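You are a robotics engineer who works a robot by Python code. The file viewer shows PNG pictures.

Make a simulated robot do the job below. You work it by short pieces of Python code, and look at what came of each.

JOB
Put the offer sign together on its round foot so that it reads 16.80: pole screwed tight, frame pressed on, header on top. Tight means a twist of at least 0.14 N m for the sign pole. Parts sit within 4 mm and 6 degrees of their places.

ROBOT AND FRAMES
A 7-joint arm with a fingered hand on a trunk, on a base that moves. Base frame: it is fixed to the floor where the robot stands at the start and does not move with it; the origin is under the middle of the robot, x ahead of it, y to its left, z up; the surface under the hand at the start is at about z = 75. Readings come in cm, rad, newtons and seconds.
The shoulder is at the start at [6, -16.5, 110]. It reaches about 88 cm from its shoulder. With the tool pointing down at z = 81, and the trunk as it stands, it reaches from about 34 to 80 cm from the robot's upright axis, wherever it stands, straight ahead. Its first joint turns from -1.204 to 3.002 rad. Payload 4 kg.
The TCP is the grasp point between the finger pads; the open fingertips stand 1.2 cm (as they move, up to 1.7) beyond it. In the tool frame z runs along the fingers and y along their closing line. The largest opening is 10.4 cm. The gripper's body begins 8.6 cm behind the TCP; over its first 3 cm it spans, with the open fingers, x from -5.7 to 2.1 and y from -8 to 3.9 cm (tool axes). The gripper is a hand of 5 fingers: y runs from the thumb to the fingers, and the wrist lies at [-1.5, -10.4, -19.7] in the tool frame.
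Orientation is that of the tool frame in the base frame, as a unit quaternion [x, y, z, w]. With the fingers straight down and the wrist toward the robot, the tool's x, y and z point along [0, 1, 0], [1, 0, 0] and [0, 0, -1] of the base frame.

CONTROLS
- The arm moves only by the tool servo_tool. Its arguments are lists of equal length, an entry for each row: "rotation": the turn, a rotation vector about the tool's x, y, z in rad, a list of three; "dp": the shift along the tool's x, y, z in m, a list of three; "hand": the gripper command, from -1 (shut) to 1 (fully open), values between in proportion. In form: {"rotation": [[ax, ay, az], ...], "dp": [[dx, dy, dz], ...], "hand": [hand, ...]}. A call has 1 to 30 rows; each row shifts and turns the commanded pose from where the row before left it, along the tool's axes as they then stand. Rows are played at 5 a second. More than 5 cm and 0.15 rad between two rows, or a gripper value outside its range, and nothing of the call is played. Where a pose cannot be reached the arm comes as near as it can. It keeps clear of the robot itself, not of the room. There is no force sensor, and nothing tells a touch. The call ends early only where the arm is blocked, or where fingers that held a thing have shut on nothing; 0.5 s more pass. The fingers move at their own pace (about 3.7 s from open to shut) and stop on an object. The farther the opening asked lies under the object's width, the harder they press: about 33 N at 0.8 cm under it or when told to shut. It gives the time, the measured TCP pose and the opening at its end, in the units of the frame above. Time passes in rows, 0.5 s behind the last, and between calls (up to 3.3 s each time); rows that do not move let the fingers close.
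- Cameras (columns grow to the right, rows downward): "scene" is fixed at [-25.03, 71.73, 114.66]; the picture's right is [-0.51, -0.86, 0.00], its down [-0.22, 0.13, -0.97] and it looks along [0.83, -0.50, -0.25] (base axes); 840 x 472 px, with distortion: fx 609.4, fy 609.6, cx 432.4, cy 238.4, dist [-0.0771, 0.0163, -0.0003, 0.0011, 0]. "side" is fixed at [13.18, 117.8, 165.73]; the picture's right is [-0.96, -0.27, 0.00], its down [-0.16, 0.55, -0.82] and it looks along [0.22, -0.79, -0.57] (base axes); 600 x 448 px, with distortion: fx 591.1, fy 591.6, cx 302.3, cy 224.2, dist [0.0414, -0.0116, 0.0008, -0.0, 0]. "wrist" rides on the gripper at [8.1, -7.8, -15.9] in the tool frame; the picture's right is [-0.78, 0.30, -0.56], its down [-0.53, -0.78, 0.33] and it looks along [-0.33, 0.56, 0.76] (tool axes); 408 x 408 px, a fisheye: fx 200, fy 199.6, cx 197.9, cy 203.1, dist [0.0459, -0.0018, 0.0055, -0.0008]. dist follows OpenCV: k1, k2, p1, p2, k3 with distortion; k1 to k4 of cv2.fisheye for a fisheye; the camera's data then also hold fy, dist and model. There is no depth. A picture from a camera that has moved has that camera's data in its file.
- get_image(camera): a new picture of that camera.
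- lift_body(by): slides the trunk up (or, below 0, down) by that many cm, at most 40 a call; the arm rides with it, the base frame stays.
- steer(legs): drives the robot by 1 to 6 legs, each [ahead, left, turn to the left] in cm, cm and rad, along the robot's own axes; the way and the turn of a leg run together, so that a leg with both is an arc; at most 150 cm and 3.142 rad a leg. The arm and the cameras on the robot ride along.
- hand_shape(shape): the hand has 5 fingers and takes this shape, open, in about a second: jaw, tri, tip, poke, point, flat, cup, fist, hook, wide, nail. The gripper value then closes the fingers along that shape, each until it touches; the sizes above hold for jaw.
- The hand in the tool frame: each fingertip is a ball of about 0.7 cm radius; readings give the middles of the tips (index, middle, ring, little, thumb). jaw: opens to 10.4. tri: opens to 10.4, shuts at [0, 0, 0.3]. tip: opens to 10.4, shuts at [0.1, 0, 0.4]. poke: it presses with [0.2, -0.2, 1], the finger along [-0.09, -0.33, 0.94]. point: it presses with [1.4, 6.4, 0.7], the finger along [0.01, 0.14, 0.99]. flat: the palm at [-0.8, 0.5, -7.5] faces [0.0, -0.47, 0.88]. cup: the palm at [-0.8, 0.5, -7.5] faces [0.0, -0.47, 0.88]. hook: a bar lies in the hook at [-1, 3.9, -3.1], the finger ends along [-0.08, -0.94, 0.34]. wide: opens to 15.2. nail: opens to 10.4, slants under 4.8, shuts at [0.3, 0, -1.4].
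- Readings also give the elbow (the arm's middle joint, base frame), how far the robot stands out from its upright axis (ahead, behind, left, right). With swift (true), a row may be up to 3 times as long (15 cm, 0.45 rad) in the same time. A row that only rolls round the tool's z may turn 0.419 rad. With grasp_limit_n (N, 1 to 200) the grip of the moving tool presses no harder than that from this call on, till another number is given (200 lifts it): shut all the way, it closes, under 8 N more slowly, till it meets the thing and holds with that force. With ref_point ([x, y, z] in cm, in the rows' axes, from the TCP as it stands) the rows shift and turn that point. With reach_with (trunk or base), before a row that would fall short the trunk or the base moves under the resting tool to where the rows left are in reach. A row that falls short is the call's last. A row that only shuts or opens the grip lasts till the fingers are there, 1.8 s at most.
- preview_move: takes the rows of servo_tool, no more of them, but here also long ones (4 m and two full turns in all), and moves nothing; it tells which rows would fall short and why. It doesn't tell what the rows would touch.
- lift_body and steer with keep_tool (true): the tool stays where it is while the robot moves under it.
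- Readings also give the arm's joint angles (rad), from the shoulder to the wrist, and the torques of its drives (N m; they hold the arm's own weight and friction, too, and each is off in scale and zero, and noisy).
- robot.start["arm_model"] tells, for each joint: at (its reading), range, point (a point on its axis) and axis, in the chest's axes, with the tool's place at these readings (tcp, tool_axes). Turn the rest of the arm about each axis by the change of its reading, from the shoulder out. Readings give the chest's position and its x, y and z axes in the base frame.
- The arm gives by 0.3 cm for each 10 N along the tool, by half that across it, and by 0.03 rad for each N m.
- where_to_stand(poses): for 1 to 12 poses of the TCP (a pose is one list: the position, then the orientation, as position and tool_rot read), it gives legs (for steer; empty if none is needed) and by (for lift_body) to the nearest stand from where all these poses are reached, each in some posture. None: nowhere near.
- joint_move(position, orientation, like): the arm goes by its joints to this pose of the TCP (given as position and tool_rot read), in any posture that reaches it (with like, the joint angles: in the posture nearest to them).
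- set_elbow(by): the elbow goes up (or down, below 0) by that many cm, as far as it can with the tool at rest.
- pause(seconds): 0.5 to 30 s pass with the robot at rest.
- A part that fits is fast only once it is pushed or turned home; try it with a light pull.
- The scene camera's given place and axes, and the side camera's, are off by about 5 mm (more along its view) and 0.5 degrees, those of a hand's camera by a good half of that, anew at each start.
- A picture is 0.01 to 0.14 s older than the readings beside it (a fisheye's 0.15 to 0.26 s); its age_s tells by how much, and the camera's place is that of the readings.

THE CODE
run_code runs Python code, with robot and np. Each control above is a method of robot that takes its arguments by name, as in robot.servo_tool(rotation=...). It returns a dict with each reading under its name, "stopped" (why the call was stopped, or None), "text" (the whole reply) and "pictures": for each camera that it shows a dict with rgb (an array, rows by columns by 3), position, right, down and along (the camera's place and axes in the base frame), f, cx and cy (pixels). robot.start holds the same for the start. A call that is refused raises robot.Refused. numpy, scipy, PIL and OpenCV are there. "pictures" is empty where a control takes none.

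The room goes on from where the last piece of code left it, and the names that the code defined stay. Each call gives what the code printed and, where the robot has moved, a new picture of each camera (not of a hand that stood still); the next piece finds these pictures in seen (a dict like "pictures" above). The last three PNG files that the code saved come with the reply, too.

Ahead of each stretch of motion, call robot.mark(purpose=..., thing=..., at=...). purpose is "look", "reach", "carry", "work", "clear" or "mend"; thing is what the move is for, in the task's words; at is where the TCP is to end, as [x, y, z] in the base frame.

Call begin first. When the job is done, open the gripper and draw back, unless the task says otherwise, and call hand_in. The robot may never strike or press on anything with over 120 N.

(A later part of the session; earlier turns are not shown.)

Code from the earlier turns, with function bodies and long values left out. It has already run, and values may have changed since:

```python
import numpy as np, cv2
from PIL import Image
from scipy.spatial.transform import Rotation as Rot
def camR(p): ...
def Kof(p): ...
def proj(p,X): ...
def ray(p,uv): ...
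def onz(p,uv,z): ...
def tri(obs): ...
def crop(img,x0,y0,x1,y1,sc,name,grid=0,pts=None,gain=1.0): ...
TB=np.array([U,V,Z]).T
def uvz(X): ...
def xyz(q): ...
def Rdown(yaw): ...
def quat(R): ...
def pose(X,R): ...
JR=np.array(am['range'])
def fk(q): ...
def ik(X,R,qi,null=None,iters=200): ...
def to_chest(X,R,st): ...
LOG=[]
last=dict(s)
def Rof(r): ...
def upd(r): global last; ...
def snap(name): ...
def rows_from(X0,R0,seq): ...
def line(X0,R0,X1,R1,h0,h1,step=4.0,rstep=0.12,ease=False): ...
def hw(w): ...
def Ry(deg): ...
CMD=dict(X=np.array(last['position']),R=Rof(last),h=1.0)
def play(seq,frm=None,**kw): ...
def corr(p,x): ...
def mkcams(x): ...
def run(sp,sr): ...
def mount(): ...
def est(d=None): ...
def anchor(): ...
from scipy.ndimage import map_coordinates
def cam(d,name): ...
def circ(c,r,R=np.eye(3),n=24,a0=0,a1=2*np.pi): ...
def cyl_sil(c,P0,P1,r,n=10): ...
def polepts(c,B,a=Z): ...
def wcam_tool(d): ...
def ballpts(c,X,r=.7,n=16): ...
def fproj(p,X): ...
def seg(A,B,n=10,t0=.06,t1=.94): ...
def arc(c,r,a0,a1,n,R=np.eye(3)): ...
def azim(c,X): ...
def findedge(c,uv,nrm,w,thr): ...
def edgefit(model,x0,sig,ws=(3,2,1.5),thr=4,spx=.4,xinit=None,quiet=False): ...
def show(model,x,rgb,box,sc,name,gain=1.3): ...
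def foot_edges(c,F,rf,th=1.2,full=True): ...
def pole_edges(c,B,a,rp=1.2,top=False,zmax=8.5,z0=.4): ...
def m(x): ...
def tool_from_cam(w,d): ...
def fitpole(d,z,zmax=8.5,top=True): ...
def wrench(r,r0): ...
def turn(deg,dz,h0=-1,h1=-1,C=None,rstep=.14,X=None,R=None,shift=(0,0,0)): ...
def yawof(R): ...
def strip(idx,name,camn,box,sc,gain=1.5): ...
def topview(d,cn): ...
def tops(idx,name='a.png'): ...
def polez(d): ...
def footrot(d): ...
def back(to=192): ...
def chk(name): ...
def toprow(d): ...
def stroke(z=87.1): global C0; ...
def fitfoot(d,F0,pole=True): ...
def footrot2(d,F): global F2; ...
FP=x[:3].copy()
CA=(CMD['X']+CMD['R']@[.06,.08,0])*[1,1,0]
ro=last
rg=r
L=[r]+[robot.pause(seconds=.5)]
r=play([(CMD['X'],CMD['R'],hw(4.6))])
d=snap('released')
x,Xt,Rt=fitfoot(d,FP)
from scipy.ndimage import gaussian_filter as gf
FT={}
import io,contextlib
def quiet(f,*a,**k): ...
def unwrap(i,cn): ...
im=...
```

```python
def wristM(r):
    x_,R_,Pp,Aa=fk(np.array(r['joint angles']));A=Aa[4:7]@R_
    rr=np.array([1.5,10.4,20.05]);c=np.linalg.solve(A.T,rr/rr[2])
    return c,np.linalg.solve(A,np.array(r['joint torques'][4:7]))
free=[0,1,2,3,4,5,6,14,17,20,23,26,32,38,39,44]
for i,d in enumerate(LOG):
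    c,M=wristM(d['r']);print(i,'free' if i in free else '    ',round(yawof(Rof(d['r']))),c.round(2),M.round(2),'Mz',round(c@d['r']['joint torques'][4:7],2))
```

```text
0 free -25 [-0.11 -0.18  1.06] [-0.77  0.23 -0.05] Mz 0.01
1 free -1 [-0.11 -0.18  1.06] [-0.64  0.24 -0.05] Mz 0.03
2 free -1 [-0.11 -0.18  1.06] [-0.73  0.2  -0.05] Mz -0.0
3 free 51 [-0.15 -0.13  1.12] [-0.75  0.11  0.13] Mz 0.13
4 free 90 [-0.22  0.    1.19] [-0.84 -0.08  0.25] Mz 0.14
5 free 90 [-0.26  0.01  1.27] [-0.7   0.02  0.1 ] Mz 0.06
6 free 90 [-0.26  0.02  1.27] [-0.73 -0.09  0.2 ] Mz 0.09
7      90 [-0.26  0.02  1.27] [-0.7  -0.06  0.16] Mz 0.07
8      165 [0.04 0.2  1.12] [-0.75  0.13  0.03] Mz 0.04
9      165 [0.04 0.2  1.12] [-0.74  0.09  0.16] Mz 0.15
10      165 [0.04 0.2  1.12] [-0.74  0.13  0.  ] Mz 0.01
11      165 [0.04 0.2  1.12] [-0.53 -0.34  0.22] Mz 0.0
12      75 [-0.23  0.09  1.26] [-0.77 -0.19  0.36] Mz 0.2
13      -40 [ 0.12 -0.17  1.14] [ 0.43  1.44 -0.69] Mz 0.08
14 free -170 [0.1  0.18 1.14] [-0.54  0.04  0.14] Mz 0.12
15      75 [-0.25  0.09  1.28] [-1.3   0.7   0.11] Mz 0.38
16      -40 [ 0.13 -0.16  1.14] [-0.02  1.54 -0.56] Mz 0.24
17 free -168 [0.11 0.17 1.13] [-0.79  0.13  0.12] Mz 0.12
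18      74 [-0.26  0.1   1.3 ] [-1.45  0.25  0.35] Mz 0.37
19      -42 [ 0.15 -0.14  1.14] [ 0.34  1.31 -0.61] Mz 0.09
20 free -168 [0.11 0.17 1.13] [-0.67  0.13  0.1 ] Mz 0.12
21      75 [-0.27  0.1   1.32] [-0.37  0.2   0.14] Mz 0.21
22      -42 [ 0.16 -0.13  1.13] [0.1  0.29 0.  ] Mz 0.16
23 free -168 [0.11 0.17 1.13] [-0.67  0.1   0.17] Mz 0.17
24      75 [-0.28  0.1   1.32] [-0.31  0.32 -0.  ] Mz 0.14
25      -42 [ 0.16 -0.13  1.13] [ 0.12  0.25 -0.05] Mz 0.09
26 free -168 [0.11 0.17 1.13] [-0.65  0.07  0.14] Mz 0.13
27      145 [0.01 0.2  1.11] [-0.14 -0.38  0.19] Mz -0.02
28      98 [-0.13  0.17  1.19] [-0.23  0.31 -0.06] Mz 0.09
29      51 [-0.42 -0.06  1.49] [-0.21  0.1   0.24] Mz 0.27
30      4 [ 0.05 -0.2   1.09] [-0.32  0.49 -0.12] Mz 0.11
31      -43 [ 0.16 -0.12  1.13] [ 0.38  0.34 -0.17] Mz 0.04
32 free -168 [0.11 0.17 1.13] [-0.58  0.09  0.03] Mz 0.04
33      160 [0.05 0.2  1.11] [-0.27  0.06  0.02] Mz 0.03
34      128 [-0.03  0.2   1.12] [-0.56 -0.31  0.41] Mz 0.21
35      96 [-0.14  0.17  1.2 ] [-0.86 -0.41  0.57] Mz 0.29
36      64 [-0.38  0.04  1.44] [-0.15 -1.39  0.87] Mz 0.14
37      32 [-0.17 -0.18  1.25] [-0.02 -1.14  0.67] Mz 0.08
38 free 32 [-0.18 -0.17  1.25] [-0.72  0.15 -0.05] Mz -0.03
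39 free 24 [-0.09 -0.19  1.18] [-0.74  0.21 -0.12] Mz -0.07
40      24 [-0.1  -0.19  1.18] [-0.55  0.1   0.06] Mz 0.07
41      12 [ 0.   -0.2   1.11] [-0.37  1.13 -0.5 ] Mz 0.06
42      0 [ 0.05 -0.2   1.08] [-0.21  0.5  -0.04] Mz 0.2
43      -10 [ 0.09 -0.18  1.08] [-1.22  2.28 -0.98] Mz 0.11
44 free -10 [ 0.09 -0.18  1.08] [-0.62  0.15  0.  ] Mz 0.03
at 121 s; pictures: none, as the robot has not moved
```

```python
x,Xt,Rt=fitfoot(LOG[-1],(50.4,-15.08,75.905));FP=x[:3].copy()
CMD.update(X=Xt,R=Rot.from_matrix([Rt,Rof(last)]).mean().as_matrix())
def Rside(yaw,b=75): return Ry(yaw)@Rot.from_euler('y',np.radians(b)).as_matrix()
for yaw in (-10,-30):
    R1=Rside(yaw);X1=xyz((FP[0],FP[1],85.6))-R1@[0,0,.2]
    print(TB.T@R1,'wrist',uvz(X1+R1@[-1.5,-10.4,-19.7]))
    sq=line(CMD['X'],CMD['R'],X1,R1,hw(4.8),hw(4.4),rstep=.14)
    print(robot.preview_move(**rows_from(CMD['X'],CMD['R'],sq+turn(-40,0,0,0,C=X1*[1,1,0],X=X1,R=R1)))['text'])
    st=list(last['chest position'])+[.414];q=np.array(last['joint angles'])
    for Xs,Rs,_ in sq: q,e,m_=ik(*to_chest(Xs,Rs,st),q)
    print(q,m_,uvz(np.array(st[:3])+Rot.from_euler('z',.414).apply(fk(q)[2][3])))
    for Xs,Rs,_ in turn(-40,0,0,0,C=X1*[1,1,0],X=X1,R=R1): q,e,m_=ik(*to_chest(Xs,Rs,st),q)
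    print(q,m_,uvz(np.array(st[:3])+Rot.from_euler('z',.414).apply(fk(q)[2][3])))
```

```text
foot [ 50.401 -15.081  75.912] tool [ 50.462 -15.282  86.611] axis in tool [ 0.187 -0.096 -0.   ]
[[ 0.045  0.985  0.168]
 [ 0.255 -0.174  0.951]
 [ 0.966  0.    -0.259]] wrist [ 36.754 -32.587  89.302]
every row is in reach
fingertips at the last pose, as now bent (base frame): [[55.2, 6.2, 86.7], [55.0, 5.7, 84.9], [49.1, 1.7, 84.9], [48.5, 1.0, 84.0], [49.5, 8.5, 85.8]]
[-0.277  0.922 -0.228  1.73  -0.522  0.471  2.622] 0.38029651182981583 [  7.729 -38.945 101.497]
[-0.535  0.42  -0.043  2.054 -0.653 -0.206  2.43 ] 0.45941480375322463 [ -2.338 -25.755  94.312]
[[ 0.129  0.866  0.483]
 [ 0.224 -0.5    0.837]
 [ 0.966  0.    -0.259]] wrist [ 31.589 -26.864  89.302]
every row is in reach
fingertips at the last pose, as now bent (base frame): [[54.7, 5.2, 86.7], [54.3, 4.8, 84.9], [47.4, 3.0, 84.9], [46.6, 2.6, 84.0], [50.1, 9.3, 85.8]]
[ 0.535  1.282 -1.563  1.929 -1.448 -0.732  3.926] -0.9238357799929546 [ 17.379 -44.272 112.206]
[ 0.382  0.984 -1.472  2.087 -0.86  -1.516  3.373] -0.371340116984769 [ 19.376 -39.501 103.215]
at 121 s; pictures: scene, wrist, side, a.png
```

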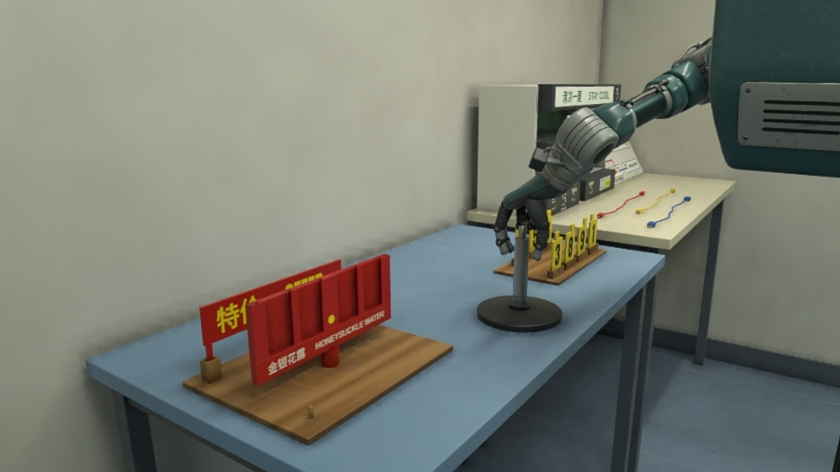

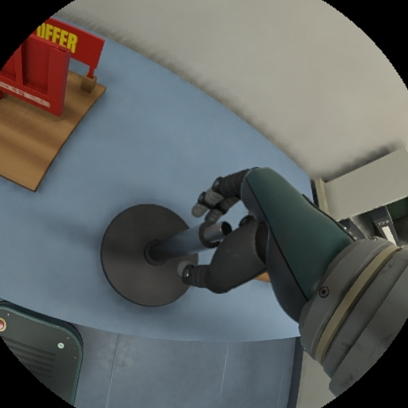

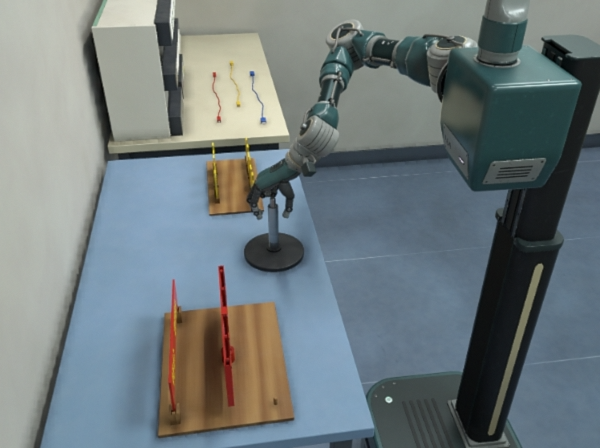

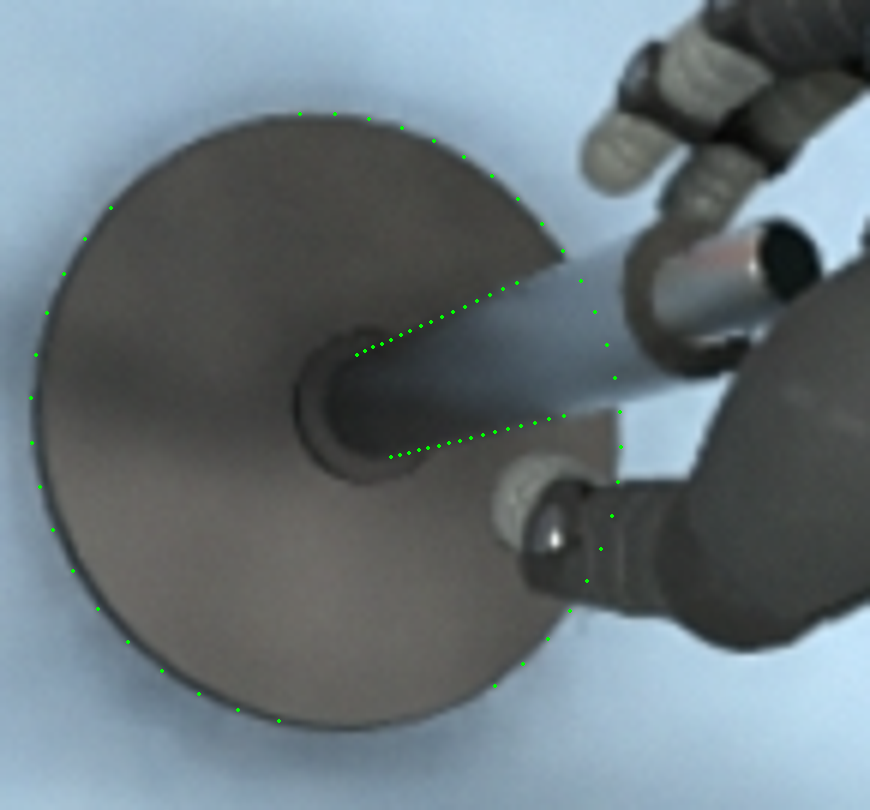

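```python
def simpath(sq,q=None,verbose=False):
    st=list(last['chest position'])+[.414];q=np.array(last['joint angles']) if q is None else q;Q=[q]
    for Xs,Rs,_ in sq:
        q,e,m_=ik(*to_chest(Xs,Rs,st),q);Q.append(q)
    Q=np.array(Q)
    if verbose: print(Q.round(2))
    print('end',q.round(2),'min|q6|',np.abs(Q[:,5]).min().round(2),'max step',np.abs(np.diff(Q,axis=0)).max().round(2),'margin',np.minimum(Q-JR[:,0],JR[:,1]-Q).min(0).round(2),'elbow',uvz(np.array(st[:3])+Rot.from_euler('z',.414).apply(fk(q)[2][3])).round(0))
    return q
for yaw,b in [(-10,60),(5,60),(20,60),(5,75),(20,75),(30,70)]:
    R1=Rside(yaw,b);X1=xyz((FP[0],FP[1],85.6))-R1@[0,0,.2];print(yaw,b,'wrist',uvz(X1+R1@[-1.5,-10.4,-19.7]).round(1))
    q=simpath(line(CMD['X'],CMD['R'],X1,R1,0,0,rstep=.1));simpath(turn(-35,0,0,0,C=X1*[1,1,0],X=X1,R=R1,rstep=.1),q)
```

```text
-10 60 wrist [ 37.  -31.   94.3]
end [-0.18  1.18 -0.45  1.89 -0.62  0.17  2.74] min|q6| 0.04 max step 0.52 margin [0.98 1.17 0.71 0.25 2.22 0.79 0.2 ] elbow [ 11. -43. 108.]
end [-0.33  1.01 -0.46  2.17 -0.58 -0.66  2.69] min|q6| 0.05 max step 0.12 margin [0.83 1.39 2.1  0.34 2.24 1.34 0.25] elbow [  7. -41. 104.]
5 60 wrist [ 41.6 -33.9  94.3]
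end [ 1.64  1.12 -2.65  1.72  0.94  0.63  1.49] min|q6| 0.1 max step 0.4 margin [ 1.25  1.2  -0.09  0.25  1.82  0.79  1.39] elbow [ 27. -43. 122.]
end [ 1.31  1.27 -2.35  2.07  2.15  0.75  0.4 ] min|q6| 0.47 max step 0.23 margin [ 1.33  1.26 -0.09  0.44  0.71  1.26  1.51] elbow [ 22. -44. 118.]
20 60 wrist [ 46.8 -35.5  94.3]
end [ 0.83  1.21 -1.48  1.53  2.91 -0.74 -0.79] min|q6| 0.21 max step 0.56 margin [ 1.53  1.24  0.48  0.25 -0.05  0.79  1.39] elbow [ 22. -43. 113.]
end [-0.15  1.23 -0.55  1.94  3.85 -0.05 -1.68] min|q6| 0.05 max step 0.34 margin [ 1.01  1.24  1.09  0.57 -0.99  1.27  1.32] elbow [ 11. -44. 110.]
5 75 wrist [ 41.7 -35.5  89.3]
end [ 1.4   1.08 -2.5   1.54  0.92  0.93  1.66] min|q6| 0.01 max step 0.27 margin [1.34 1.2  0.03 0.25 1.92 0.79 1.34] elbow [ 28. -42. 118.]
end [ 1.11  1.22 -2.25  1.93  1.79  0.93  0.83] min|q6| 0.8 max step 0.14 margin [1.57 1.34 0.06 0.59 1.07 1.08 1.34] elbow [ 23. -44. 115.]
20 75 wrist [ 47.3 -37.1  89.3]
end [ 0.7   1.11 -1.39  1.34  3.09 -0.99 -0.82] min|q6| 0.2 max step 0.58 margin [ 1.54  1.23  0.48  0.25 -0.22  0.79  1.39] elbow [ 23. -42. 109.]
end [ 0.1   1.24 -0.92  1.78  3.96 -0.45 -1.63] min|q6| 0.45 max step 0.2 margin [ 1.25  1.32  1.18  0.73 -1.1   1.02  1.37] elbow [ 14. -44. 110.]
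30 70 wrist [ 51.  -36.9  91. ]
end [ 0.87  1.06 -1.52  1.26  2.96 -1.1  -0.8 ] min|q6| 0.31 max step 0.48 margin [ 1.56  1.25  0.57  0.25 -0.1   0.79  1.39] elbow [ 26. -41. 110.]
end [ 0.41  1.28 -1.21  1.73  3.63 -0.47 -1.32] min|q6| 0.47 max step 0.16 margin [ 1.56  1.28  1.05  0.79 -0.77  0.91  1.69] elbow [ 17. -44. 112.]
at 121 s; pictures: none, as the robot has not moved
```

```python
R1=Rside(-10,72);X1=xyz((FP[0],FP[1],85.4))-R1@[0,0,.2]
robot.mark(purpose='mend',thing='sign pole',at=X1.tolist())
sq=line(CMD['X'],CMD['R'],X1,R1,hw(6.5),hw(6.5),rstep=.1)
sq[-2]=(sq[-2][0],sq[-2][1],hw(5.5));sq[-1]=(sq[-1][0],sq[-1][1],hw(4.5))
pv=robot.preview_move(**rows_from(CMD['X'],CMD['R'],sq));print(pv['text'])
if 'every row is in reach' in pv['text']:
    r=play(sq);d=snap('side');print(r['text'])
    x,Xt,Rt=fitfoot(d,FP)
    crop(d['wrist']['rgb'],100,130,330,380,4,'a.png',10,gain=1.3);crop(d['scene']['rgb'],465,180,645,335,6,'b.png',10,gain=1.3);crop(d['side']['rgb'],235,145,345,275,7,'c.png',10,gain=1.3)
```

```text
every row is in reach
fingertips at the last pose, as now bent (base frame): [[54.9, 8.3, 86.5], [55.0, 7.7, 84.7], [53.1, 0.8, 85.1], [53.2, -0.1, 84.2], [49.1, 6.4, 85.6]]
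t 124.8 stop None uvz [ 50.19 -15.3   85.86] yaw -10.31 zaxis [ 0.171  0.935 -0.312] w 4.51
   err uvz [-0.18 -0.03  0.4 ] rot [-0.004 -0.003 -0.005] q [-0.278, 0.991, -0.267, 1.782, -0.482, 0.387, 2.585] tau [5.35, 7.37, 8.11, 3.6, 0.32, 0.51, 0.06] chest z 122.09
snap 45 side
t: 124.8
position: [52.0, 6.98, 85.86]
tool_rot: [0.496, 0.64, 0.361, -0.462]
grip_width: 4.51
shape: tri
fingertips: [[0.89, 2.91, 0.33], [-0.86, 2.94, 0.3], [-2.46, -0.64, -5.69], [-3.64, -0.75, -6.13], [0.0, -2.89, 0.33]]
joint angles: [-0.278, 0.991, -0.267, 1.782, -0.482, 0.387, 2.585]
joint torques: [5.35, 7.37, 8.11, 3.6, 0.32, 0.51, 0.06]
elbow: [24.26, -33.13, 103.46]
joints allow a turn about the tool's z of: [0.349, -6.109]
trunk travel left (down, up): [-71.5, 19.5]
robot x, y, heading: [4.29, 6.51, 0.416]
stands out: [50.2, 24.0, 24.0, 52.7]
chest position: [3.97, 6.23, 122.09]
chest axes: [[0.9155, 0.4022, -0.0008], [-0.4022, 0.9155, 0.0034], [0.0021, -0.0028, 1.0]]
foot [ 50.406 -15.098  75.905] tool [ 50.375 -15.326  85.826] axis in tool [ 0.072 -0.01   0.218]
at 125 s; pictures: scene, wrist, side, a.png, b.png, c.png
```

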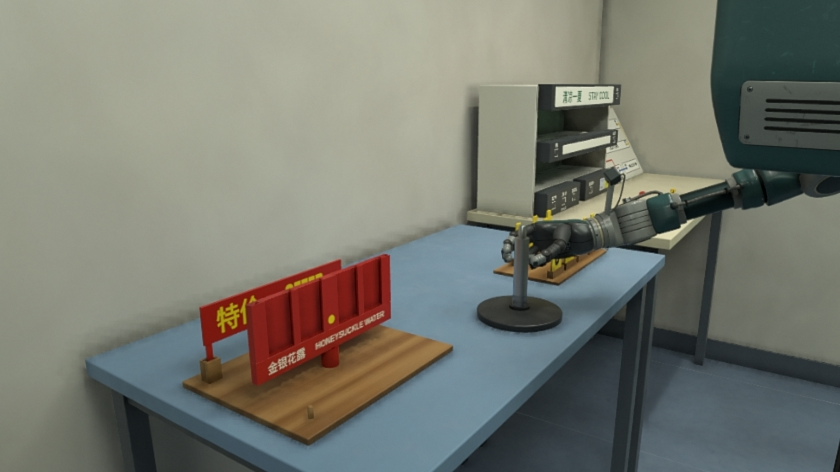

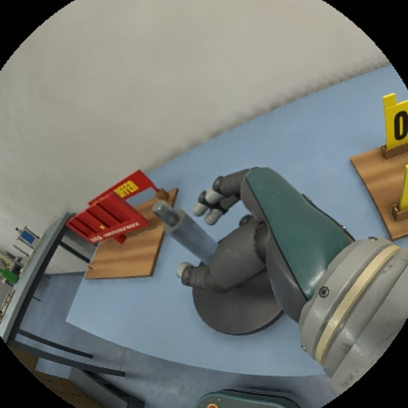

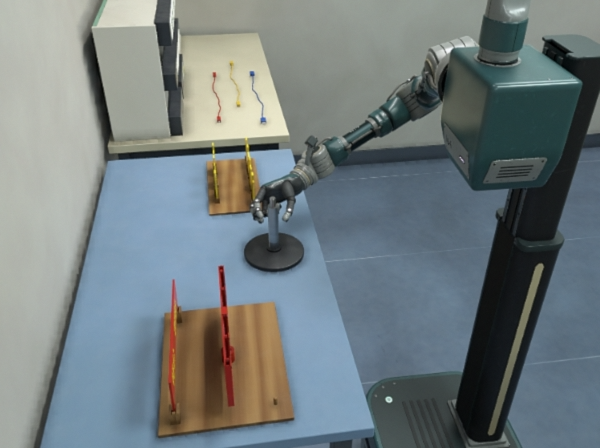

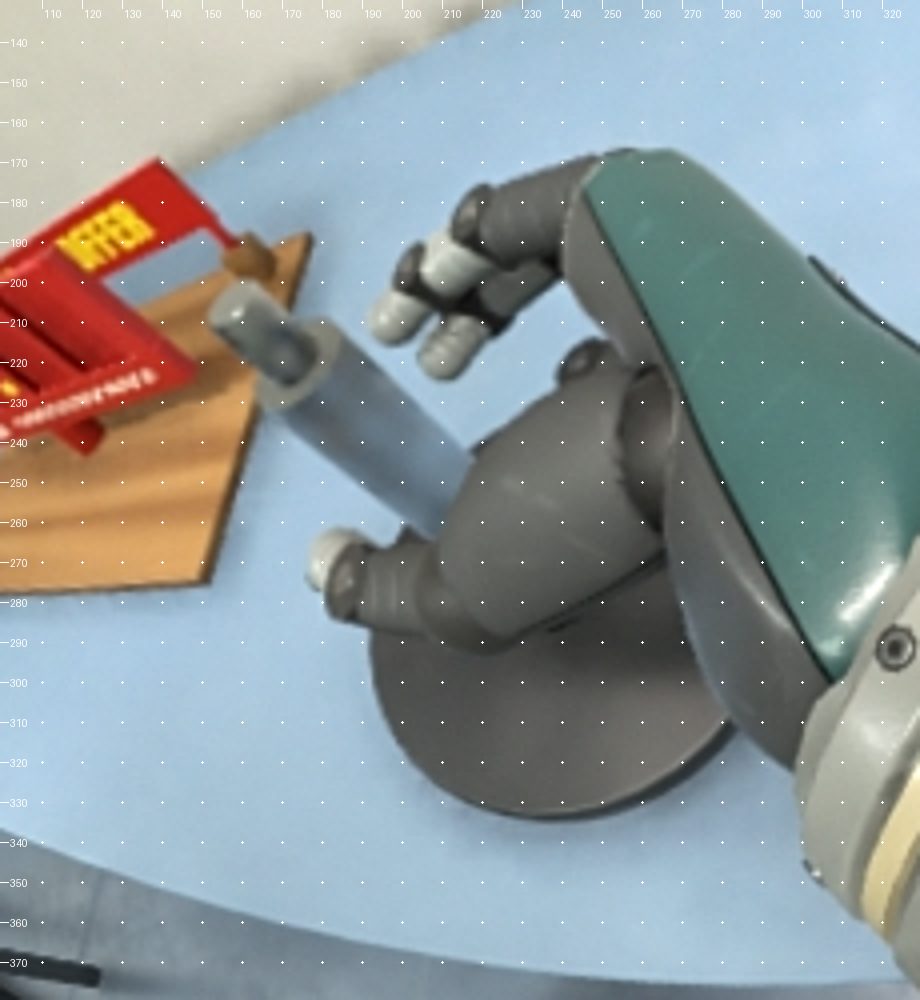

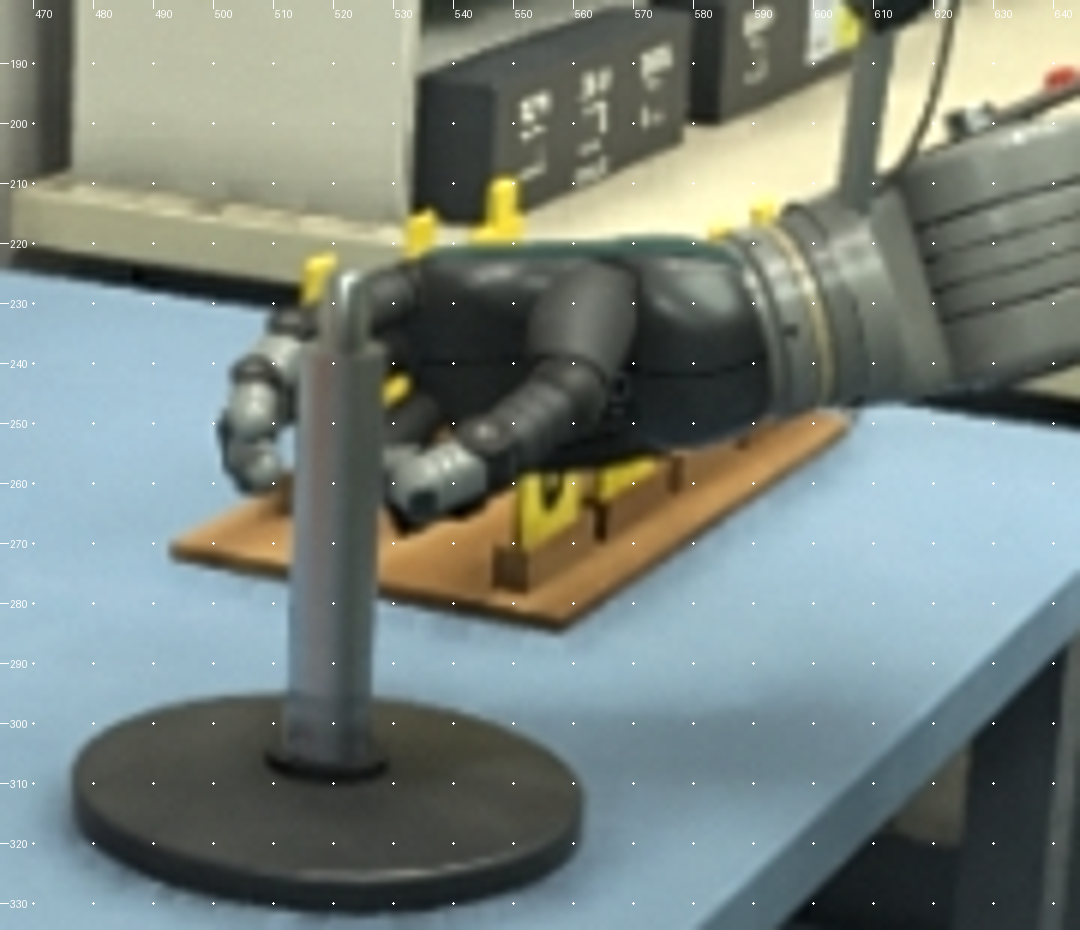

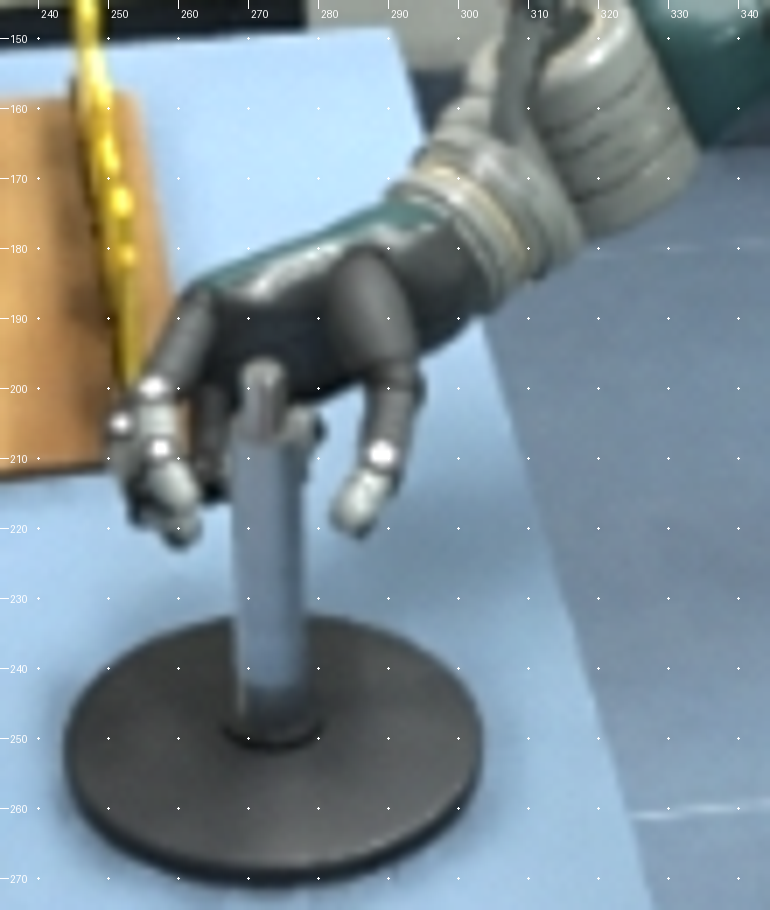

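```python
FP=x[:3].copy();CMD.update(X=Xt)
CA=xyz((FP[0],FP[1],0))
robot.mark(purpose='work',thing='sign pole',at=CMD['X'].tolist())
ro=last
r=play([(CMD['X'],CMD['R'],-1)],grasp_limit_n=30);d=snap('gripped');rg=r;print(wrench(r,ro),r['fingertips'])
x,Xt,Rt=fitfoot(d,FP);print(footrot2(d,x))
for k in range(2):
    r=play(turn(-8,-.0,C=CA,rstep=.07));d=snap('tw');w=wrench(r,rg);print(w,r['fingertips'])
    x,Xt,Rt=fitfoot(d,FP);print(footrot2(d,x))
    if np.hypot(w[0],w[1])>8: break
strip(range(45,len(LOG)),'c.png','wrist',(150,180,245,290),4,1.4)
strip(range(45,len(LOG)),'b.png','side',(245,185,300,235),7,1.4)
```

```text
t 126.7 stop None uvz [ 50.22 -15.32  85.9 ] yaw -10.25 zaxis [ 0.171  0.936 -0.309] w 1.6
   err uvz [-0.15  0.01  0.07] rot [-0.001 -0.005 -0.004] q [-0.276, 0.991, -0.269, 1.78, -0.482, 0.389, 2.585] tau [4.24, 7.64, 9.03, 3.09, 0.26, 0.4, 0.01] chest z 122.09
snap 46 gripped
[-3.29 -3.13  1.1  -0.08 -0.08 -0.24] [[0.79, 1.47, 0.41], [-0.9, 1.61, 0.34], [-2.47, -0.65, -6.23], [-3.6, -0.74, -6.65], [-0.03, -1.71, 0.42]]
foot [ 50.41  -15.091  75.906] tool [ 50.384 -15.242  85.814] axis in tool [ 0.048 -0.001  0.146]
[(0.73, -2), (0.68, -3)]
t 127.5 stop None uvz [ 50.12 -15.24  85.83] yaw -17.52 zaxis [ 0.288  0.907 -0.308] w 1.56
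   err uvz [-0.23  0.08  0.  ] rot [-0.001 -0.006  0.008] q [-0.375, 0.937, -0.197, 1.861, -0.464, 0.243, 2.546] tau [3.33, 7.75, 8.52, 2.39, 0.16, -0.1, -0.04] chest z 122.08
snap 47 tw
[-0.18 -0.06 -1.77 -0.1   0.05 -0.32] [[0.84, 1.6, 0.46], [-0.82, 1.66, 0.39], [-2.56, -0.47, -6.54], [-3.73, -0.57, -6.97], [-0.09, -1.6, 0.18]]
foot [ 50.403 -15.081  75.909] tool [ 50.288 -15.26   85.923] axis in tool [0.063 0.055 0.195]
[(0.7, -2), (0.64, -4)]
t 128.3 stop None uvz [ 50.11 -15.16  85.71] yaw -25.38 zaxis [ 0.407  0.859 -0.311] w 1.52
   err uvz [-0.2   0.15 -0.12] rot [-0.001  0.004  0.011] q [-0.447, 0.864, -0.148, 1.934, -0.463, 0.093, 2.512] tau [2.12, 7.07, 8.29, 3.16, 0.06, -0.45, 0.02] chest z 122.08
snap 48 tw
[-2.54  1.37 -0.8  -0.46  0.43 -1.04] [[1.25, 1.63, 0.48], [-0.85, 1.78, 0.57], [-2.47, -0.38, -6.51], [-3.69, -0.63, -7.09], [-0.08, -1.44, 0.19]]
foot [ 50.402 -15.079  75.909] tool [ 50.184 -15.125  85.714] axis in tool [0.042 0.177 0.128]
[(0.67, -2), (0.61, -3)]
at 128 s; pictures: scene, wrist, side, a.png, c.png, b.png
```

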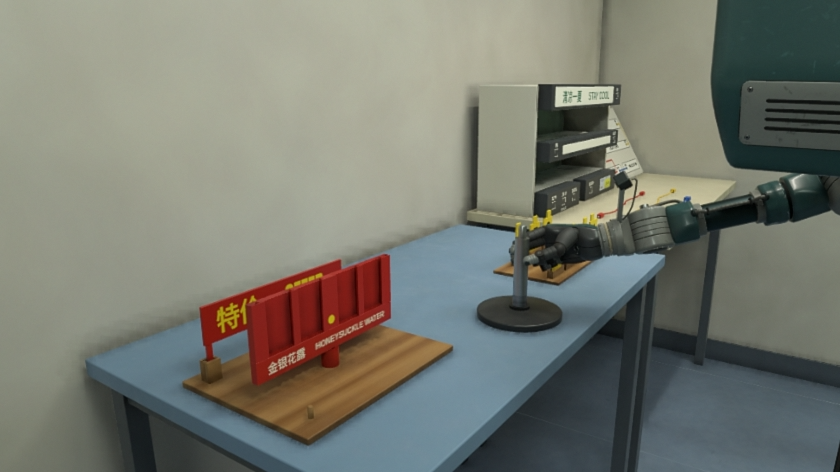

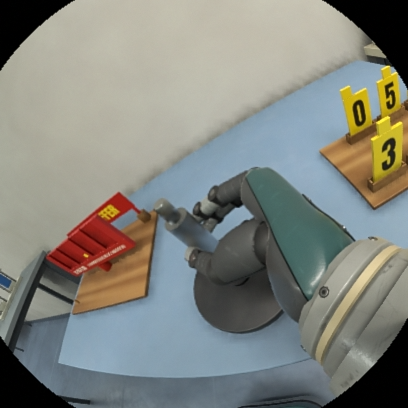

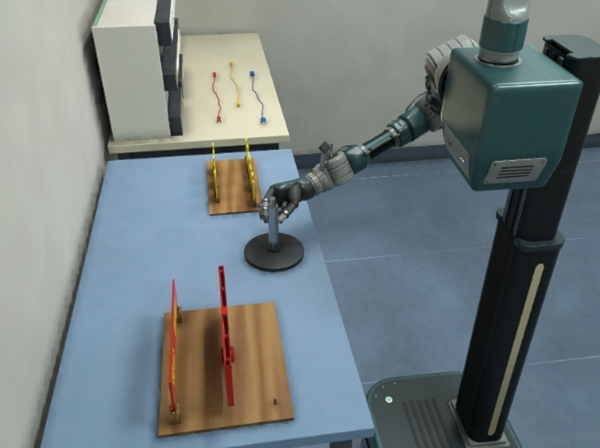

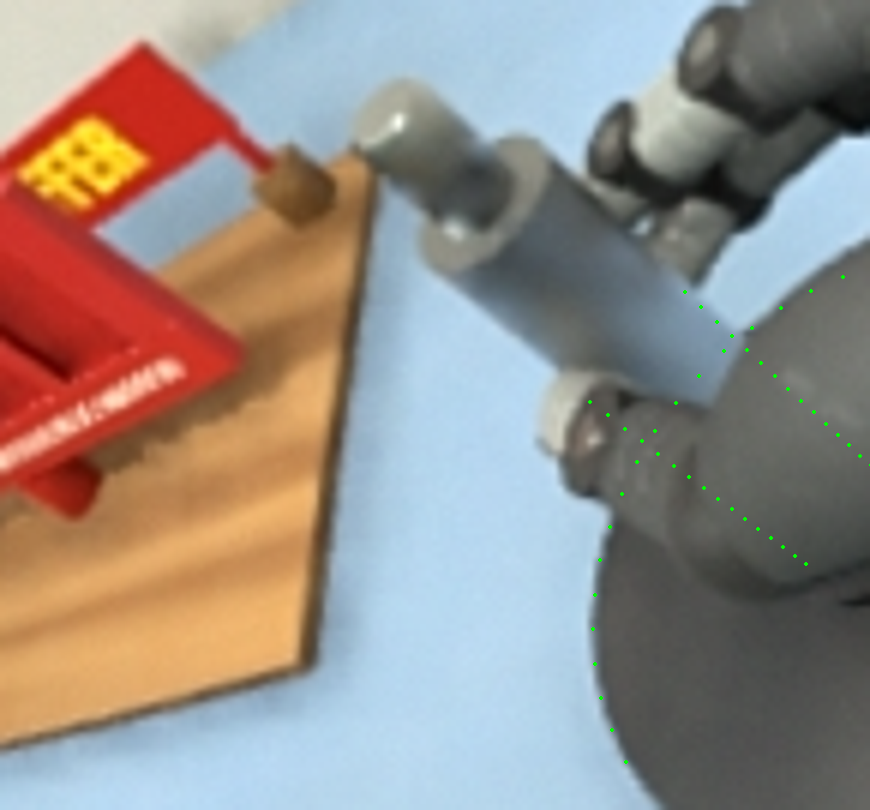

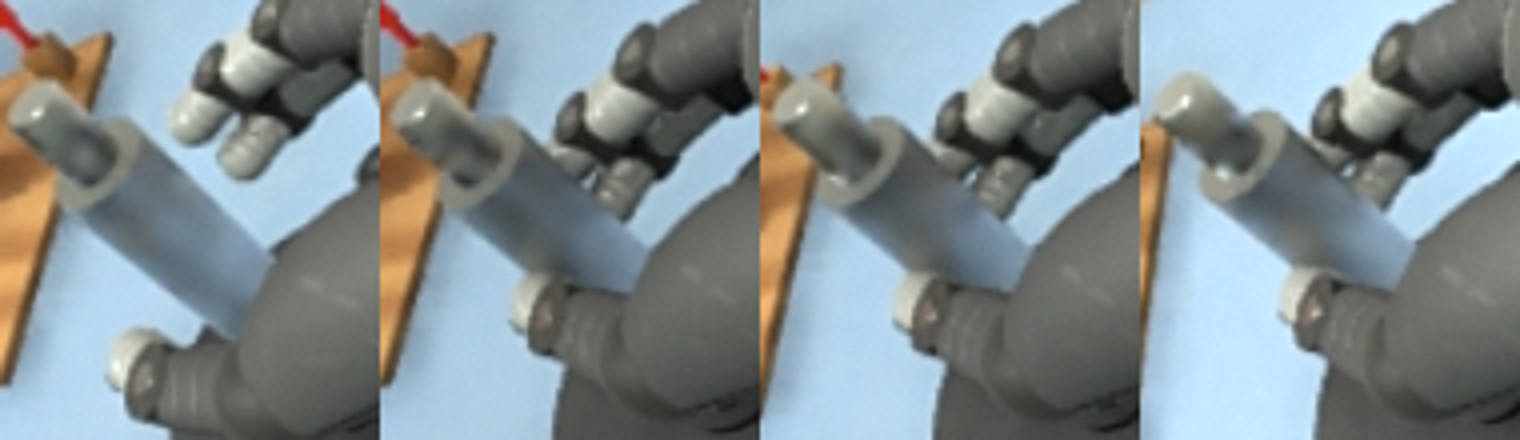

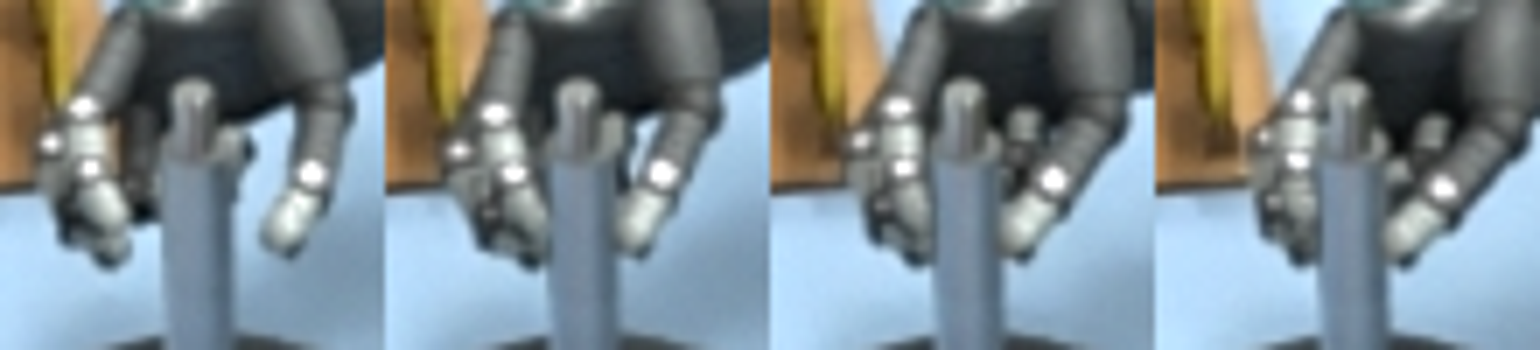

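```python
for k in range(2):
    r=play(turn(-8,-.0,C=CA,rstep=.07));d=snap('tw');w=wrench(r,rg);print(w,r['fingertips'])
    x,Xt,Rt=fitfoot(d,FP);fr=footrot2(d,x);print(fr)
    if np.linalg.norm(x[:2]-FP[:2])>.1 or fr[0][1]>1 or r['grip_width']<1.3 or r['fingertips'][0][0]>1.6: break
strip(range(46,len(LOG)),'c.png','wrist',(150,180,245,290),4,1.4)
strip(range(46,len(LOG)),'b.png','side',(245,185,300,235),6,1.4)
```

```text
t 129.2 stop None uvz [ 50.25 -15.06  85.64] yaw -33.25 zaxis [ 0.518  0.794 -0.319] w 1.51
   err uvz [-0.03  0.24 -0.19] rot [-0.006  0.011  0.013] q [-0.489, 0.77, -0.126, 2.002, -0.48, -0.063, 2.468] tau [2.78, 5.82, 9.39, 3.95, -0.13, -0.44, 0.03] chest z 122.14
snap 49 tw
[-5.46  0.87  1.46 -0.38 -0.43 -1.76] [[1.27, 1.61, 0.49], [-0.45, 1.74, 0.46], [-2.47, -0.38, -6.51], [-3.69, -0.63, -7.09], [-0.08, -1.44, 0.19]]
foot [ 50.417 -15.099  75.9  ] tool [ 50.268 -14.941  85.604] axis in tool [-0.015  0.211 -0.048]
[(0.68, -3), (0.62, -5)]
t 130.1 stop None uvz [ 50.34 -15.44  85.53] yaw -41.44 zaxis [ 0.628  0.712 -0.314] w 1.51
   err uvz [ 0.08 -0.16 -0.3 ] rot [-0.004  0.004  0.01 ] q [-0.518, 0.634, -0.094, 2.051, -0.522, -0.183, 2.419] tau [-0.47, 4.61, 6.3, 6.82, -0.23, 0.9, 0.09] chest z 122.09
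snap 50 tw
[-20.77   5.09   5.88  -0.47  -0.89  -2.61] [[1.24, 1.39, 0.4], [-0.42, 1.73, 0.37], [-2.47, -0.38, -6.51], [-3.69, -0.63, -7.09], [0.12, -1.53, 0.22]]
foot [ 50.404 -15.503  75.903] tool [ 50.455 -15.196  85.409] axis in tool [-0.082  0.166 -0.251]
[(0.68, 0), (0.62, -1)]
at 130 s; pictures: scene, wrist, side, a.png, c.png, b.png
```

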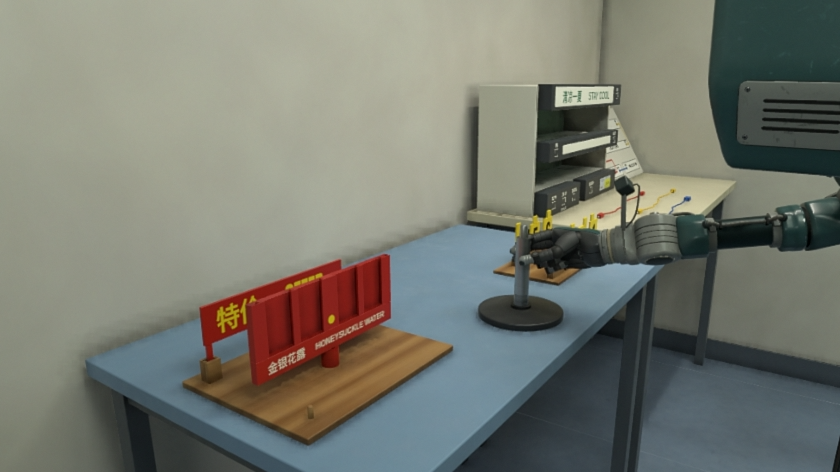

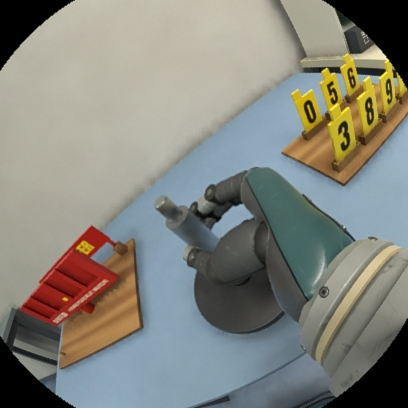

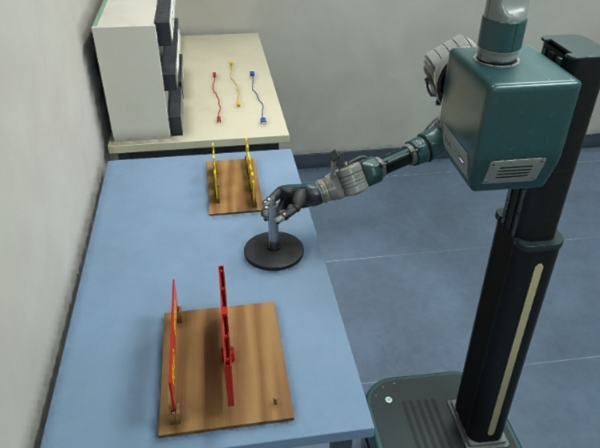

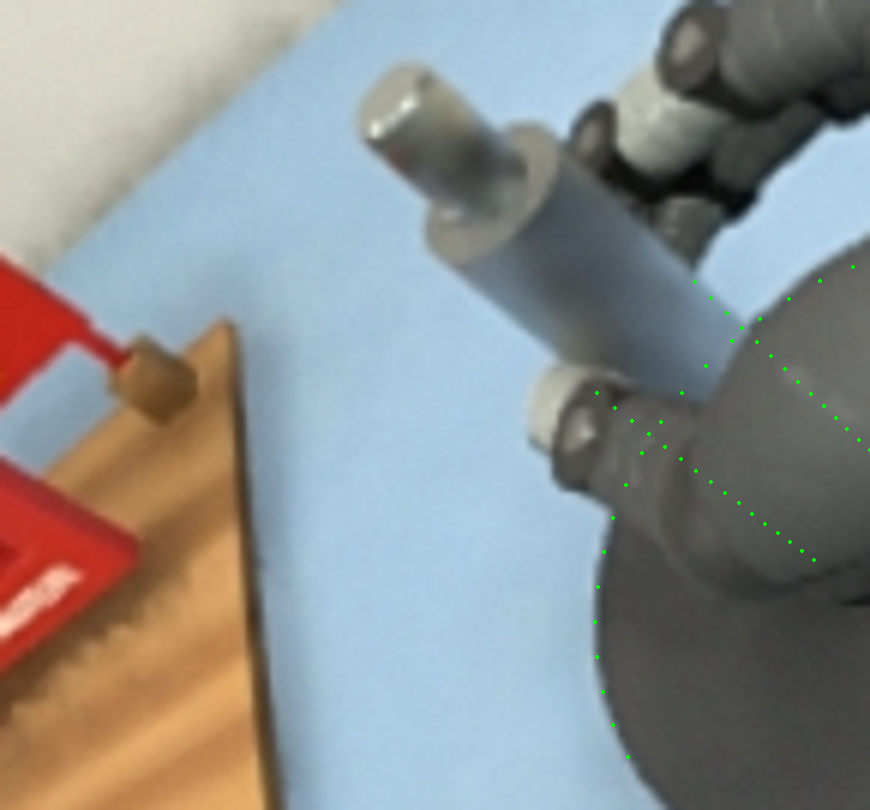

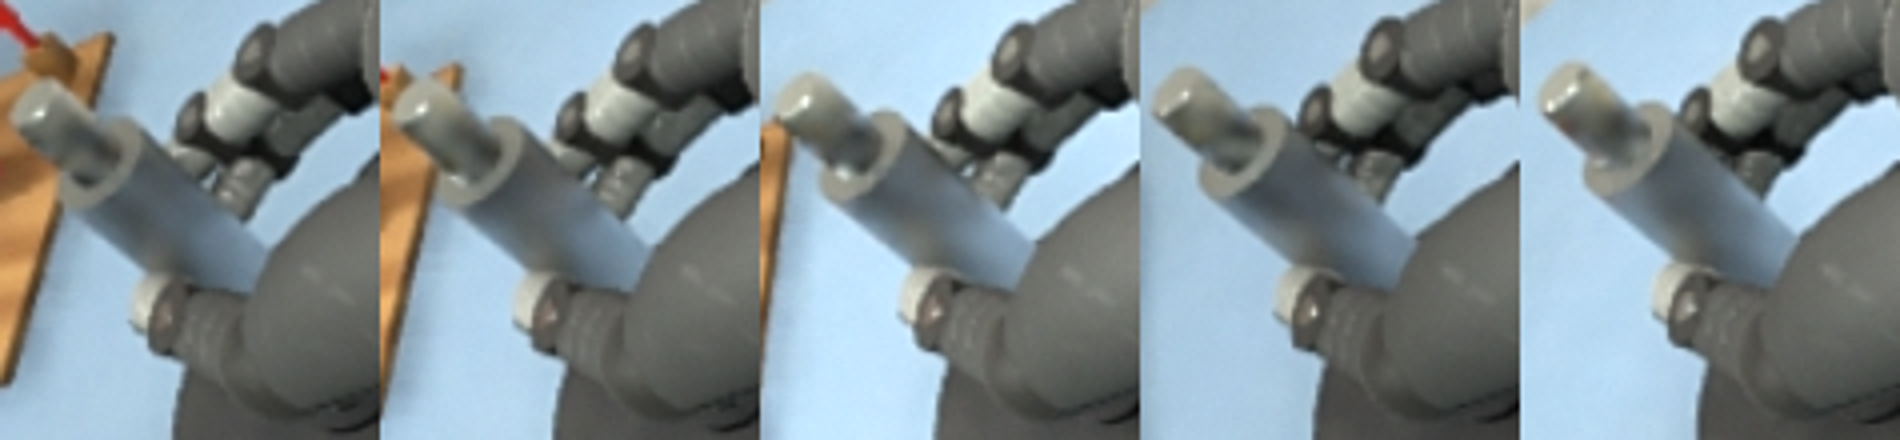

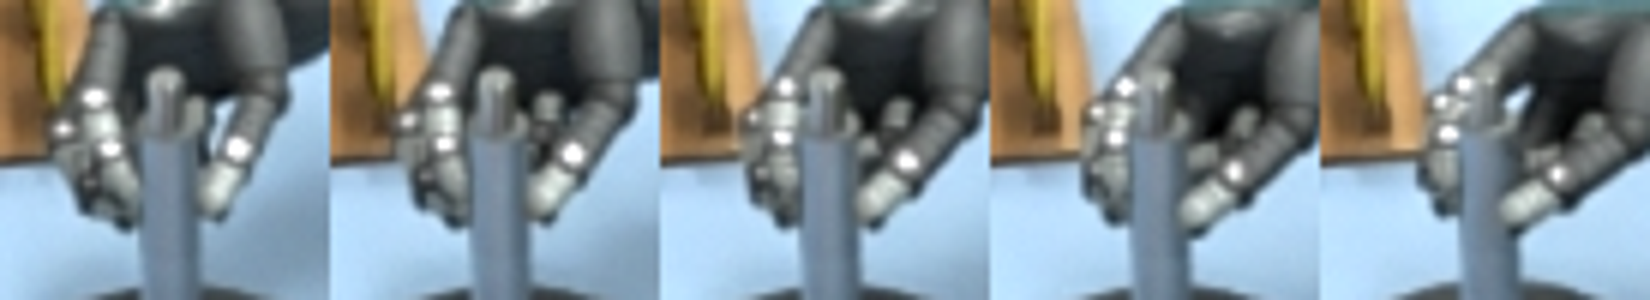

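```python
r0=last
robot.mark(purpose='clear',thing='sign pole',at=(CMD['X']+[0,0,10]).tolist())
r=play([(CMD['X'],CMD['R'],hw(6))]);d=snap('released');print(wrench(r0,r))
x,Xt,Rt=fitfoot(d,x[:3]);print(footrot2(d,x));FP=x[:3].copy()
crop(d['wrist']['rgb'],275,45,408,195,8,'a.png',10,gain=1.1)
crop(LOG[1]['wrist']['rgb'],0,70,110,170,10,'b.png',10,gain=1.7)
crop(LOG[3]['wrist']['rgb'],140,130,230,290,8,'c.png',10,gain=1.7)
```

```text
t 132.6 stop None uvz [ 50.1  -15.2   85.56] yaw -42.17 zaxis [ 0.639  0.705 -0.308] w 5.9
   err uvz [-0.16  0.07 -0.27] rot [-0.    -0.002 -0.003] q [-0.525, 0.618, -0.086, 2.054, -0.529, -0.183, 2.416] tau [1.86, 4.98, 5.14, 6.05, -0.11, 0.73, 0.07] chest z 122.06
snap 51 released
[-11.81  -4.33   4.41  -0.03  -0.36  -0.22]
foot [ 50.381 -15.615  75.898] tool [ 50.083 -15.239  85.669] axis in tool [-0.025  0.473 -0.075]
[(0.78, 0), (0.66, 0)]
at 133 s; pictures: scene, wrist, side, a.png, b.png, c.png
```

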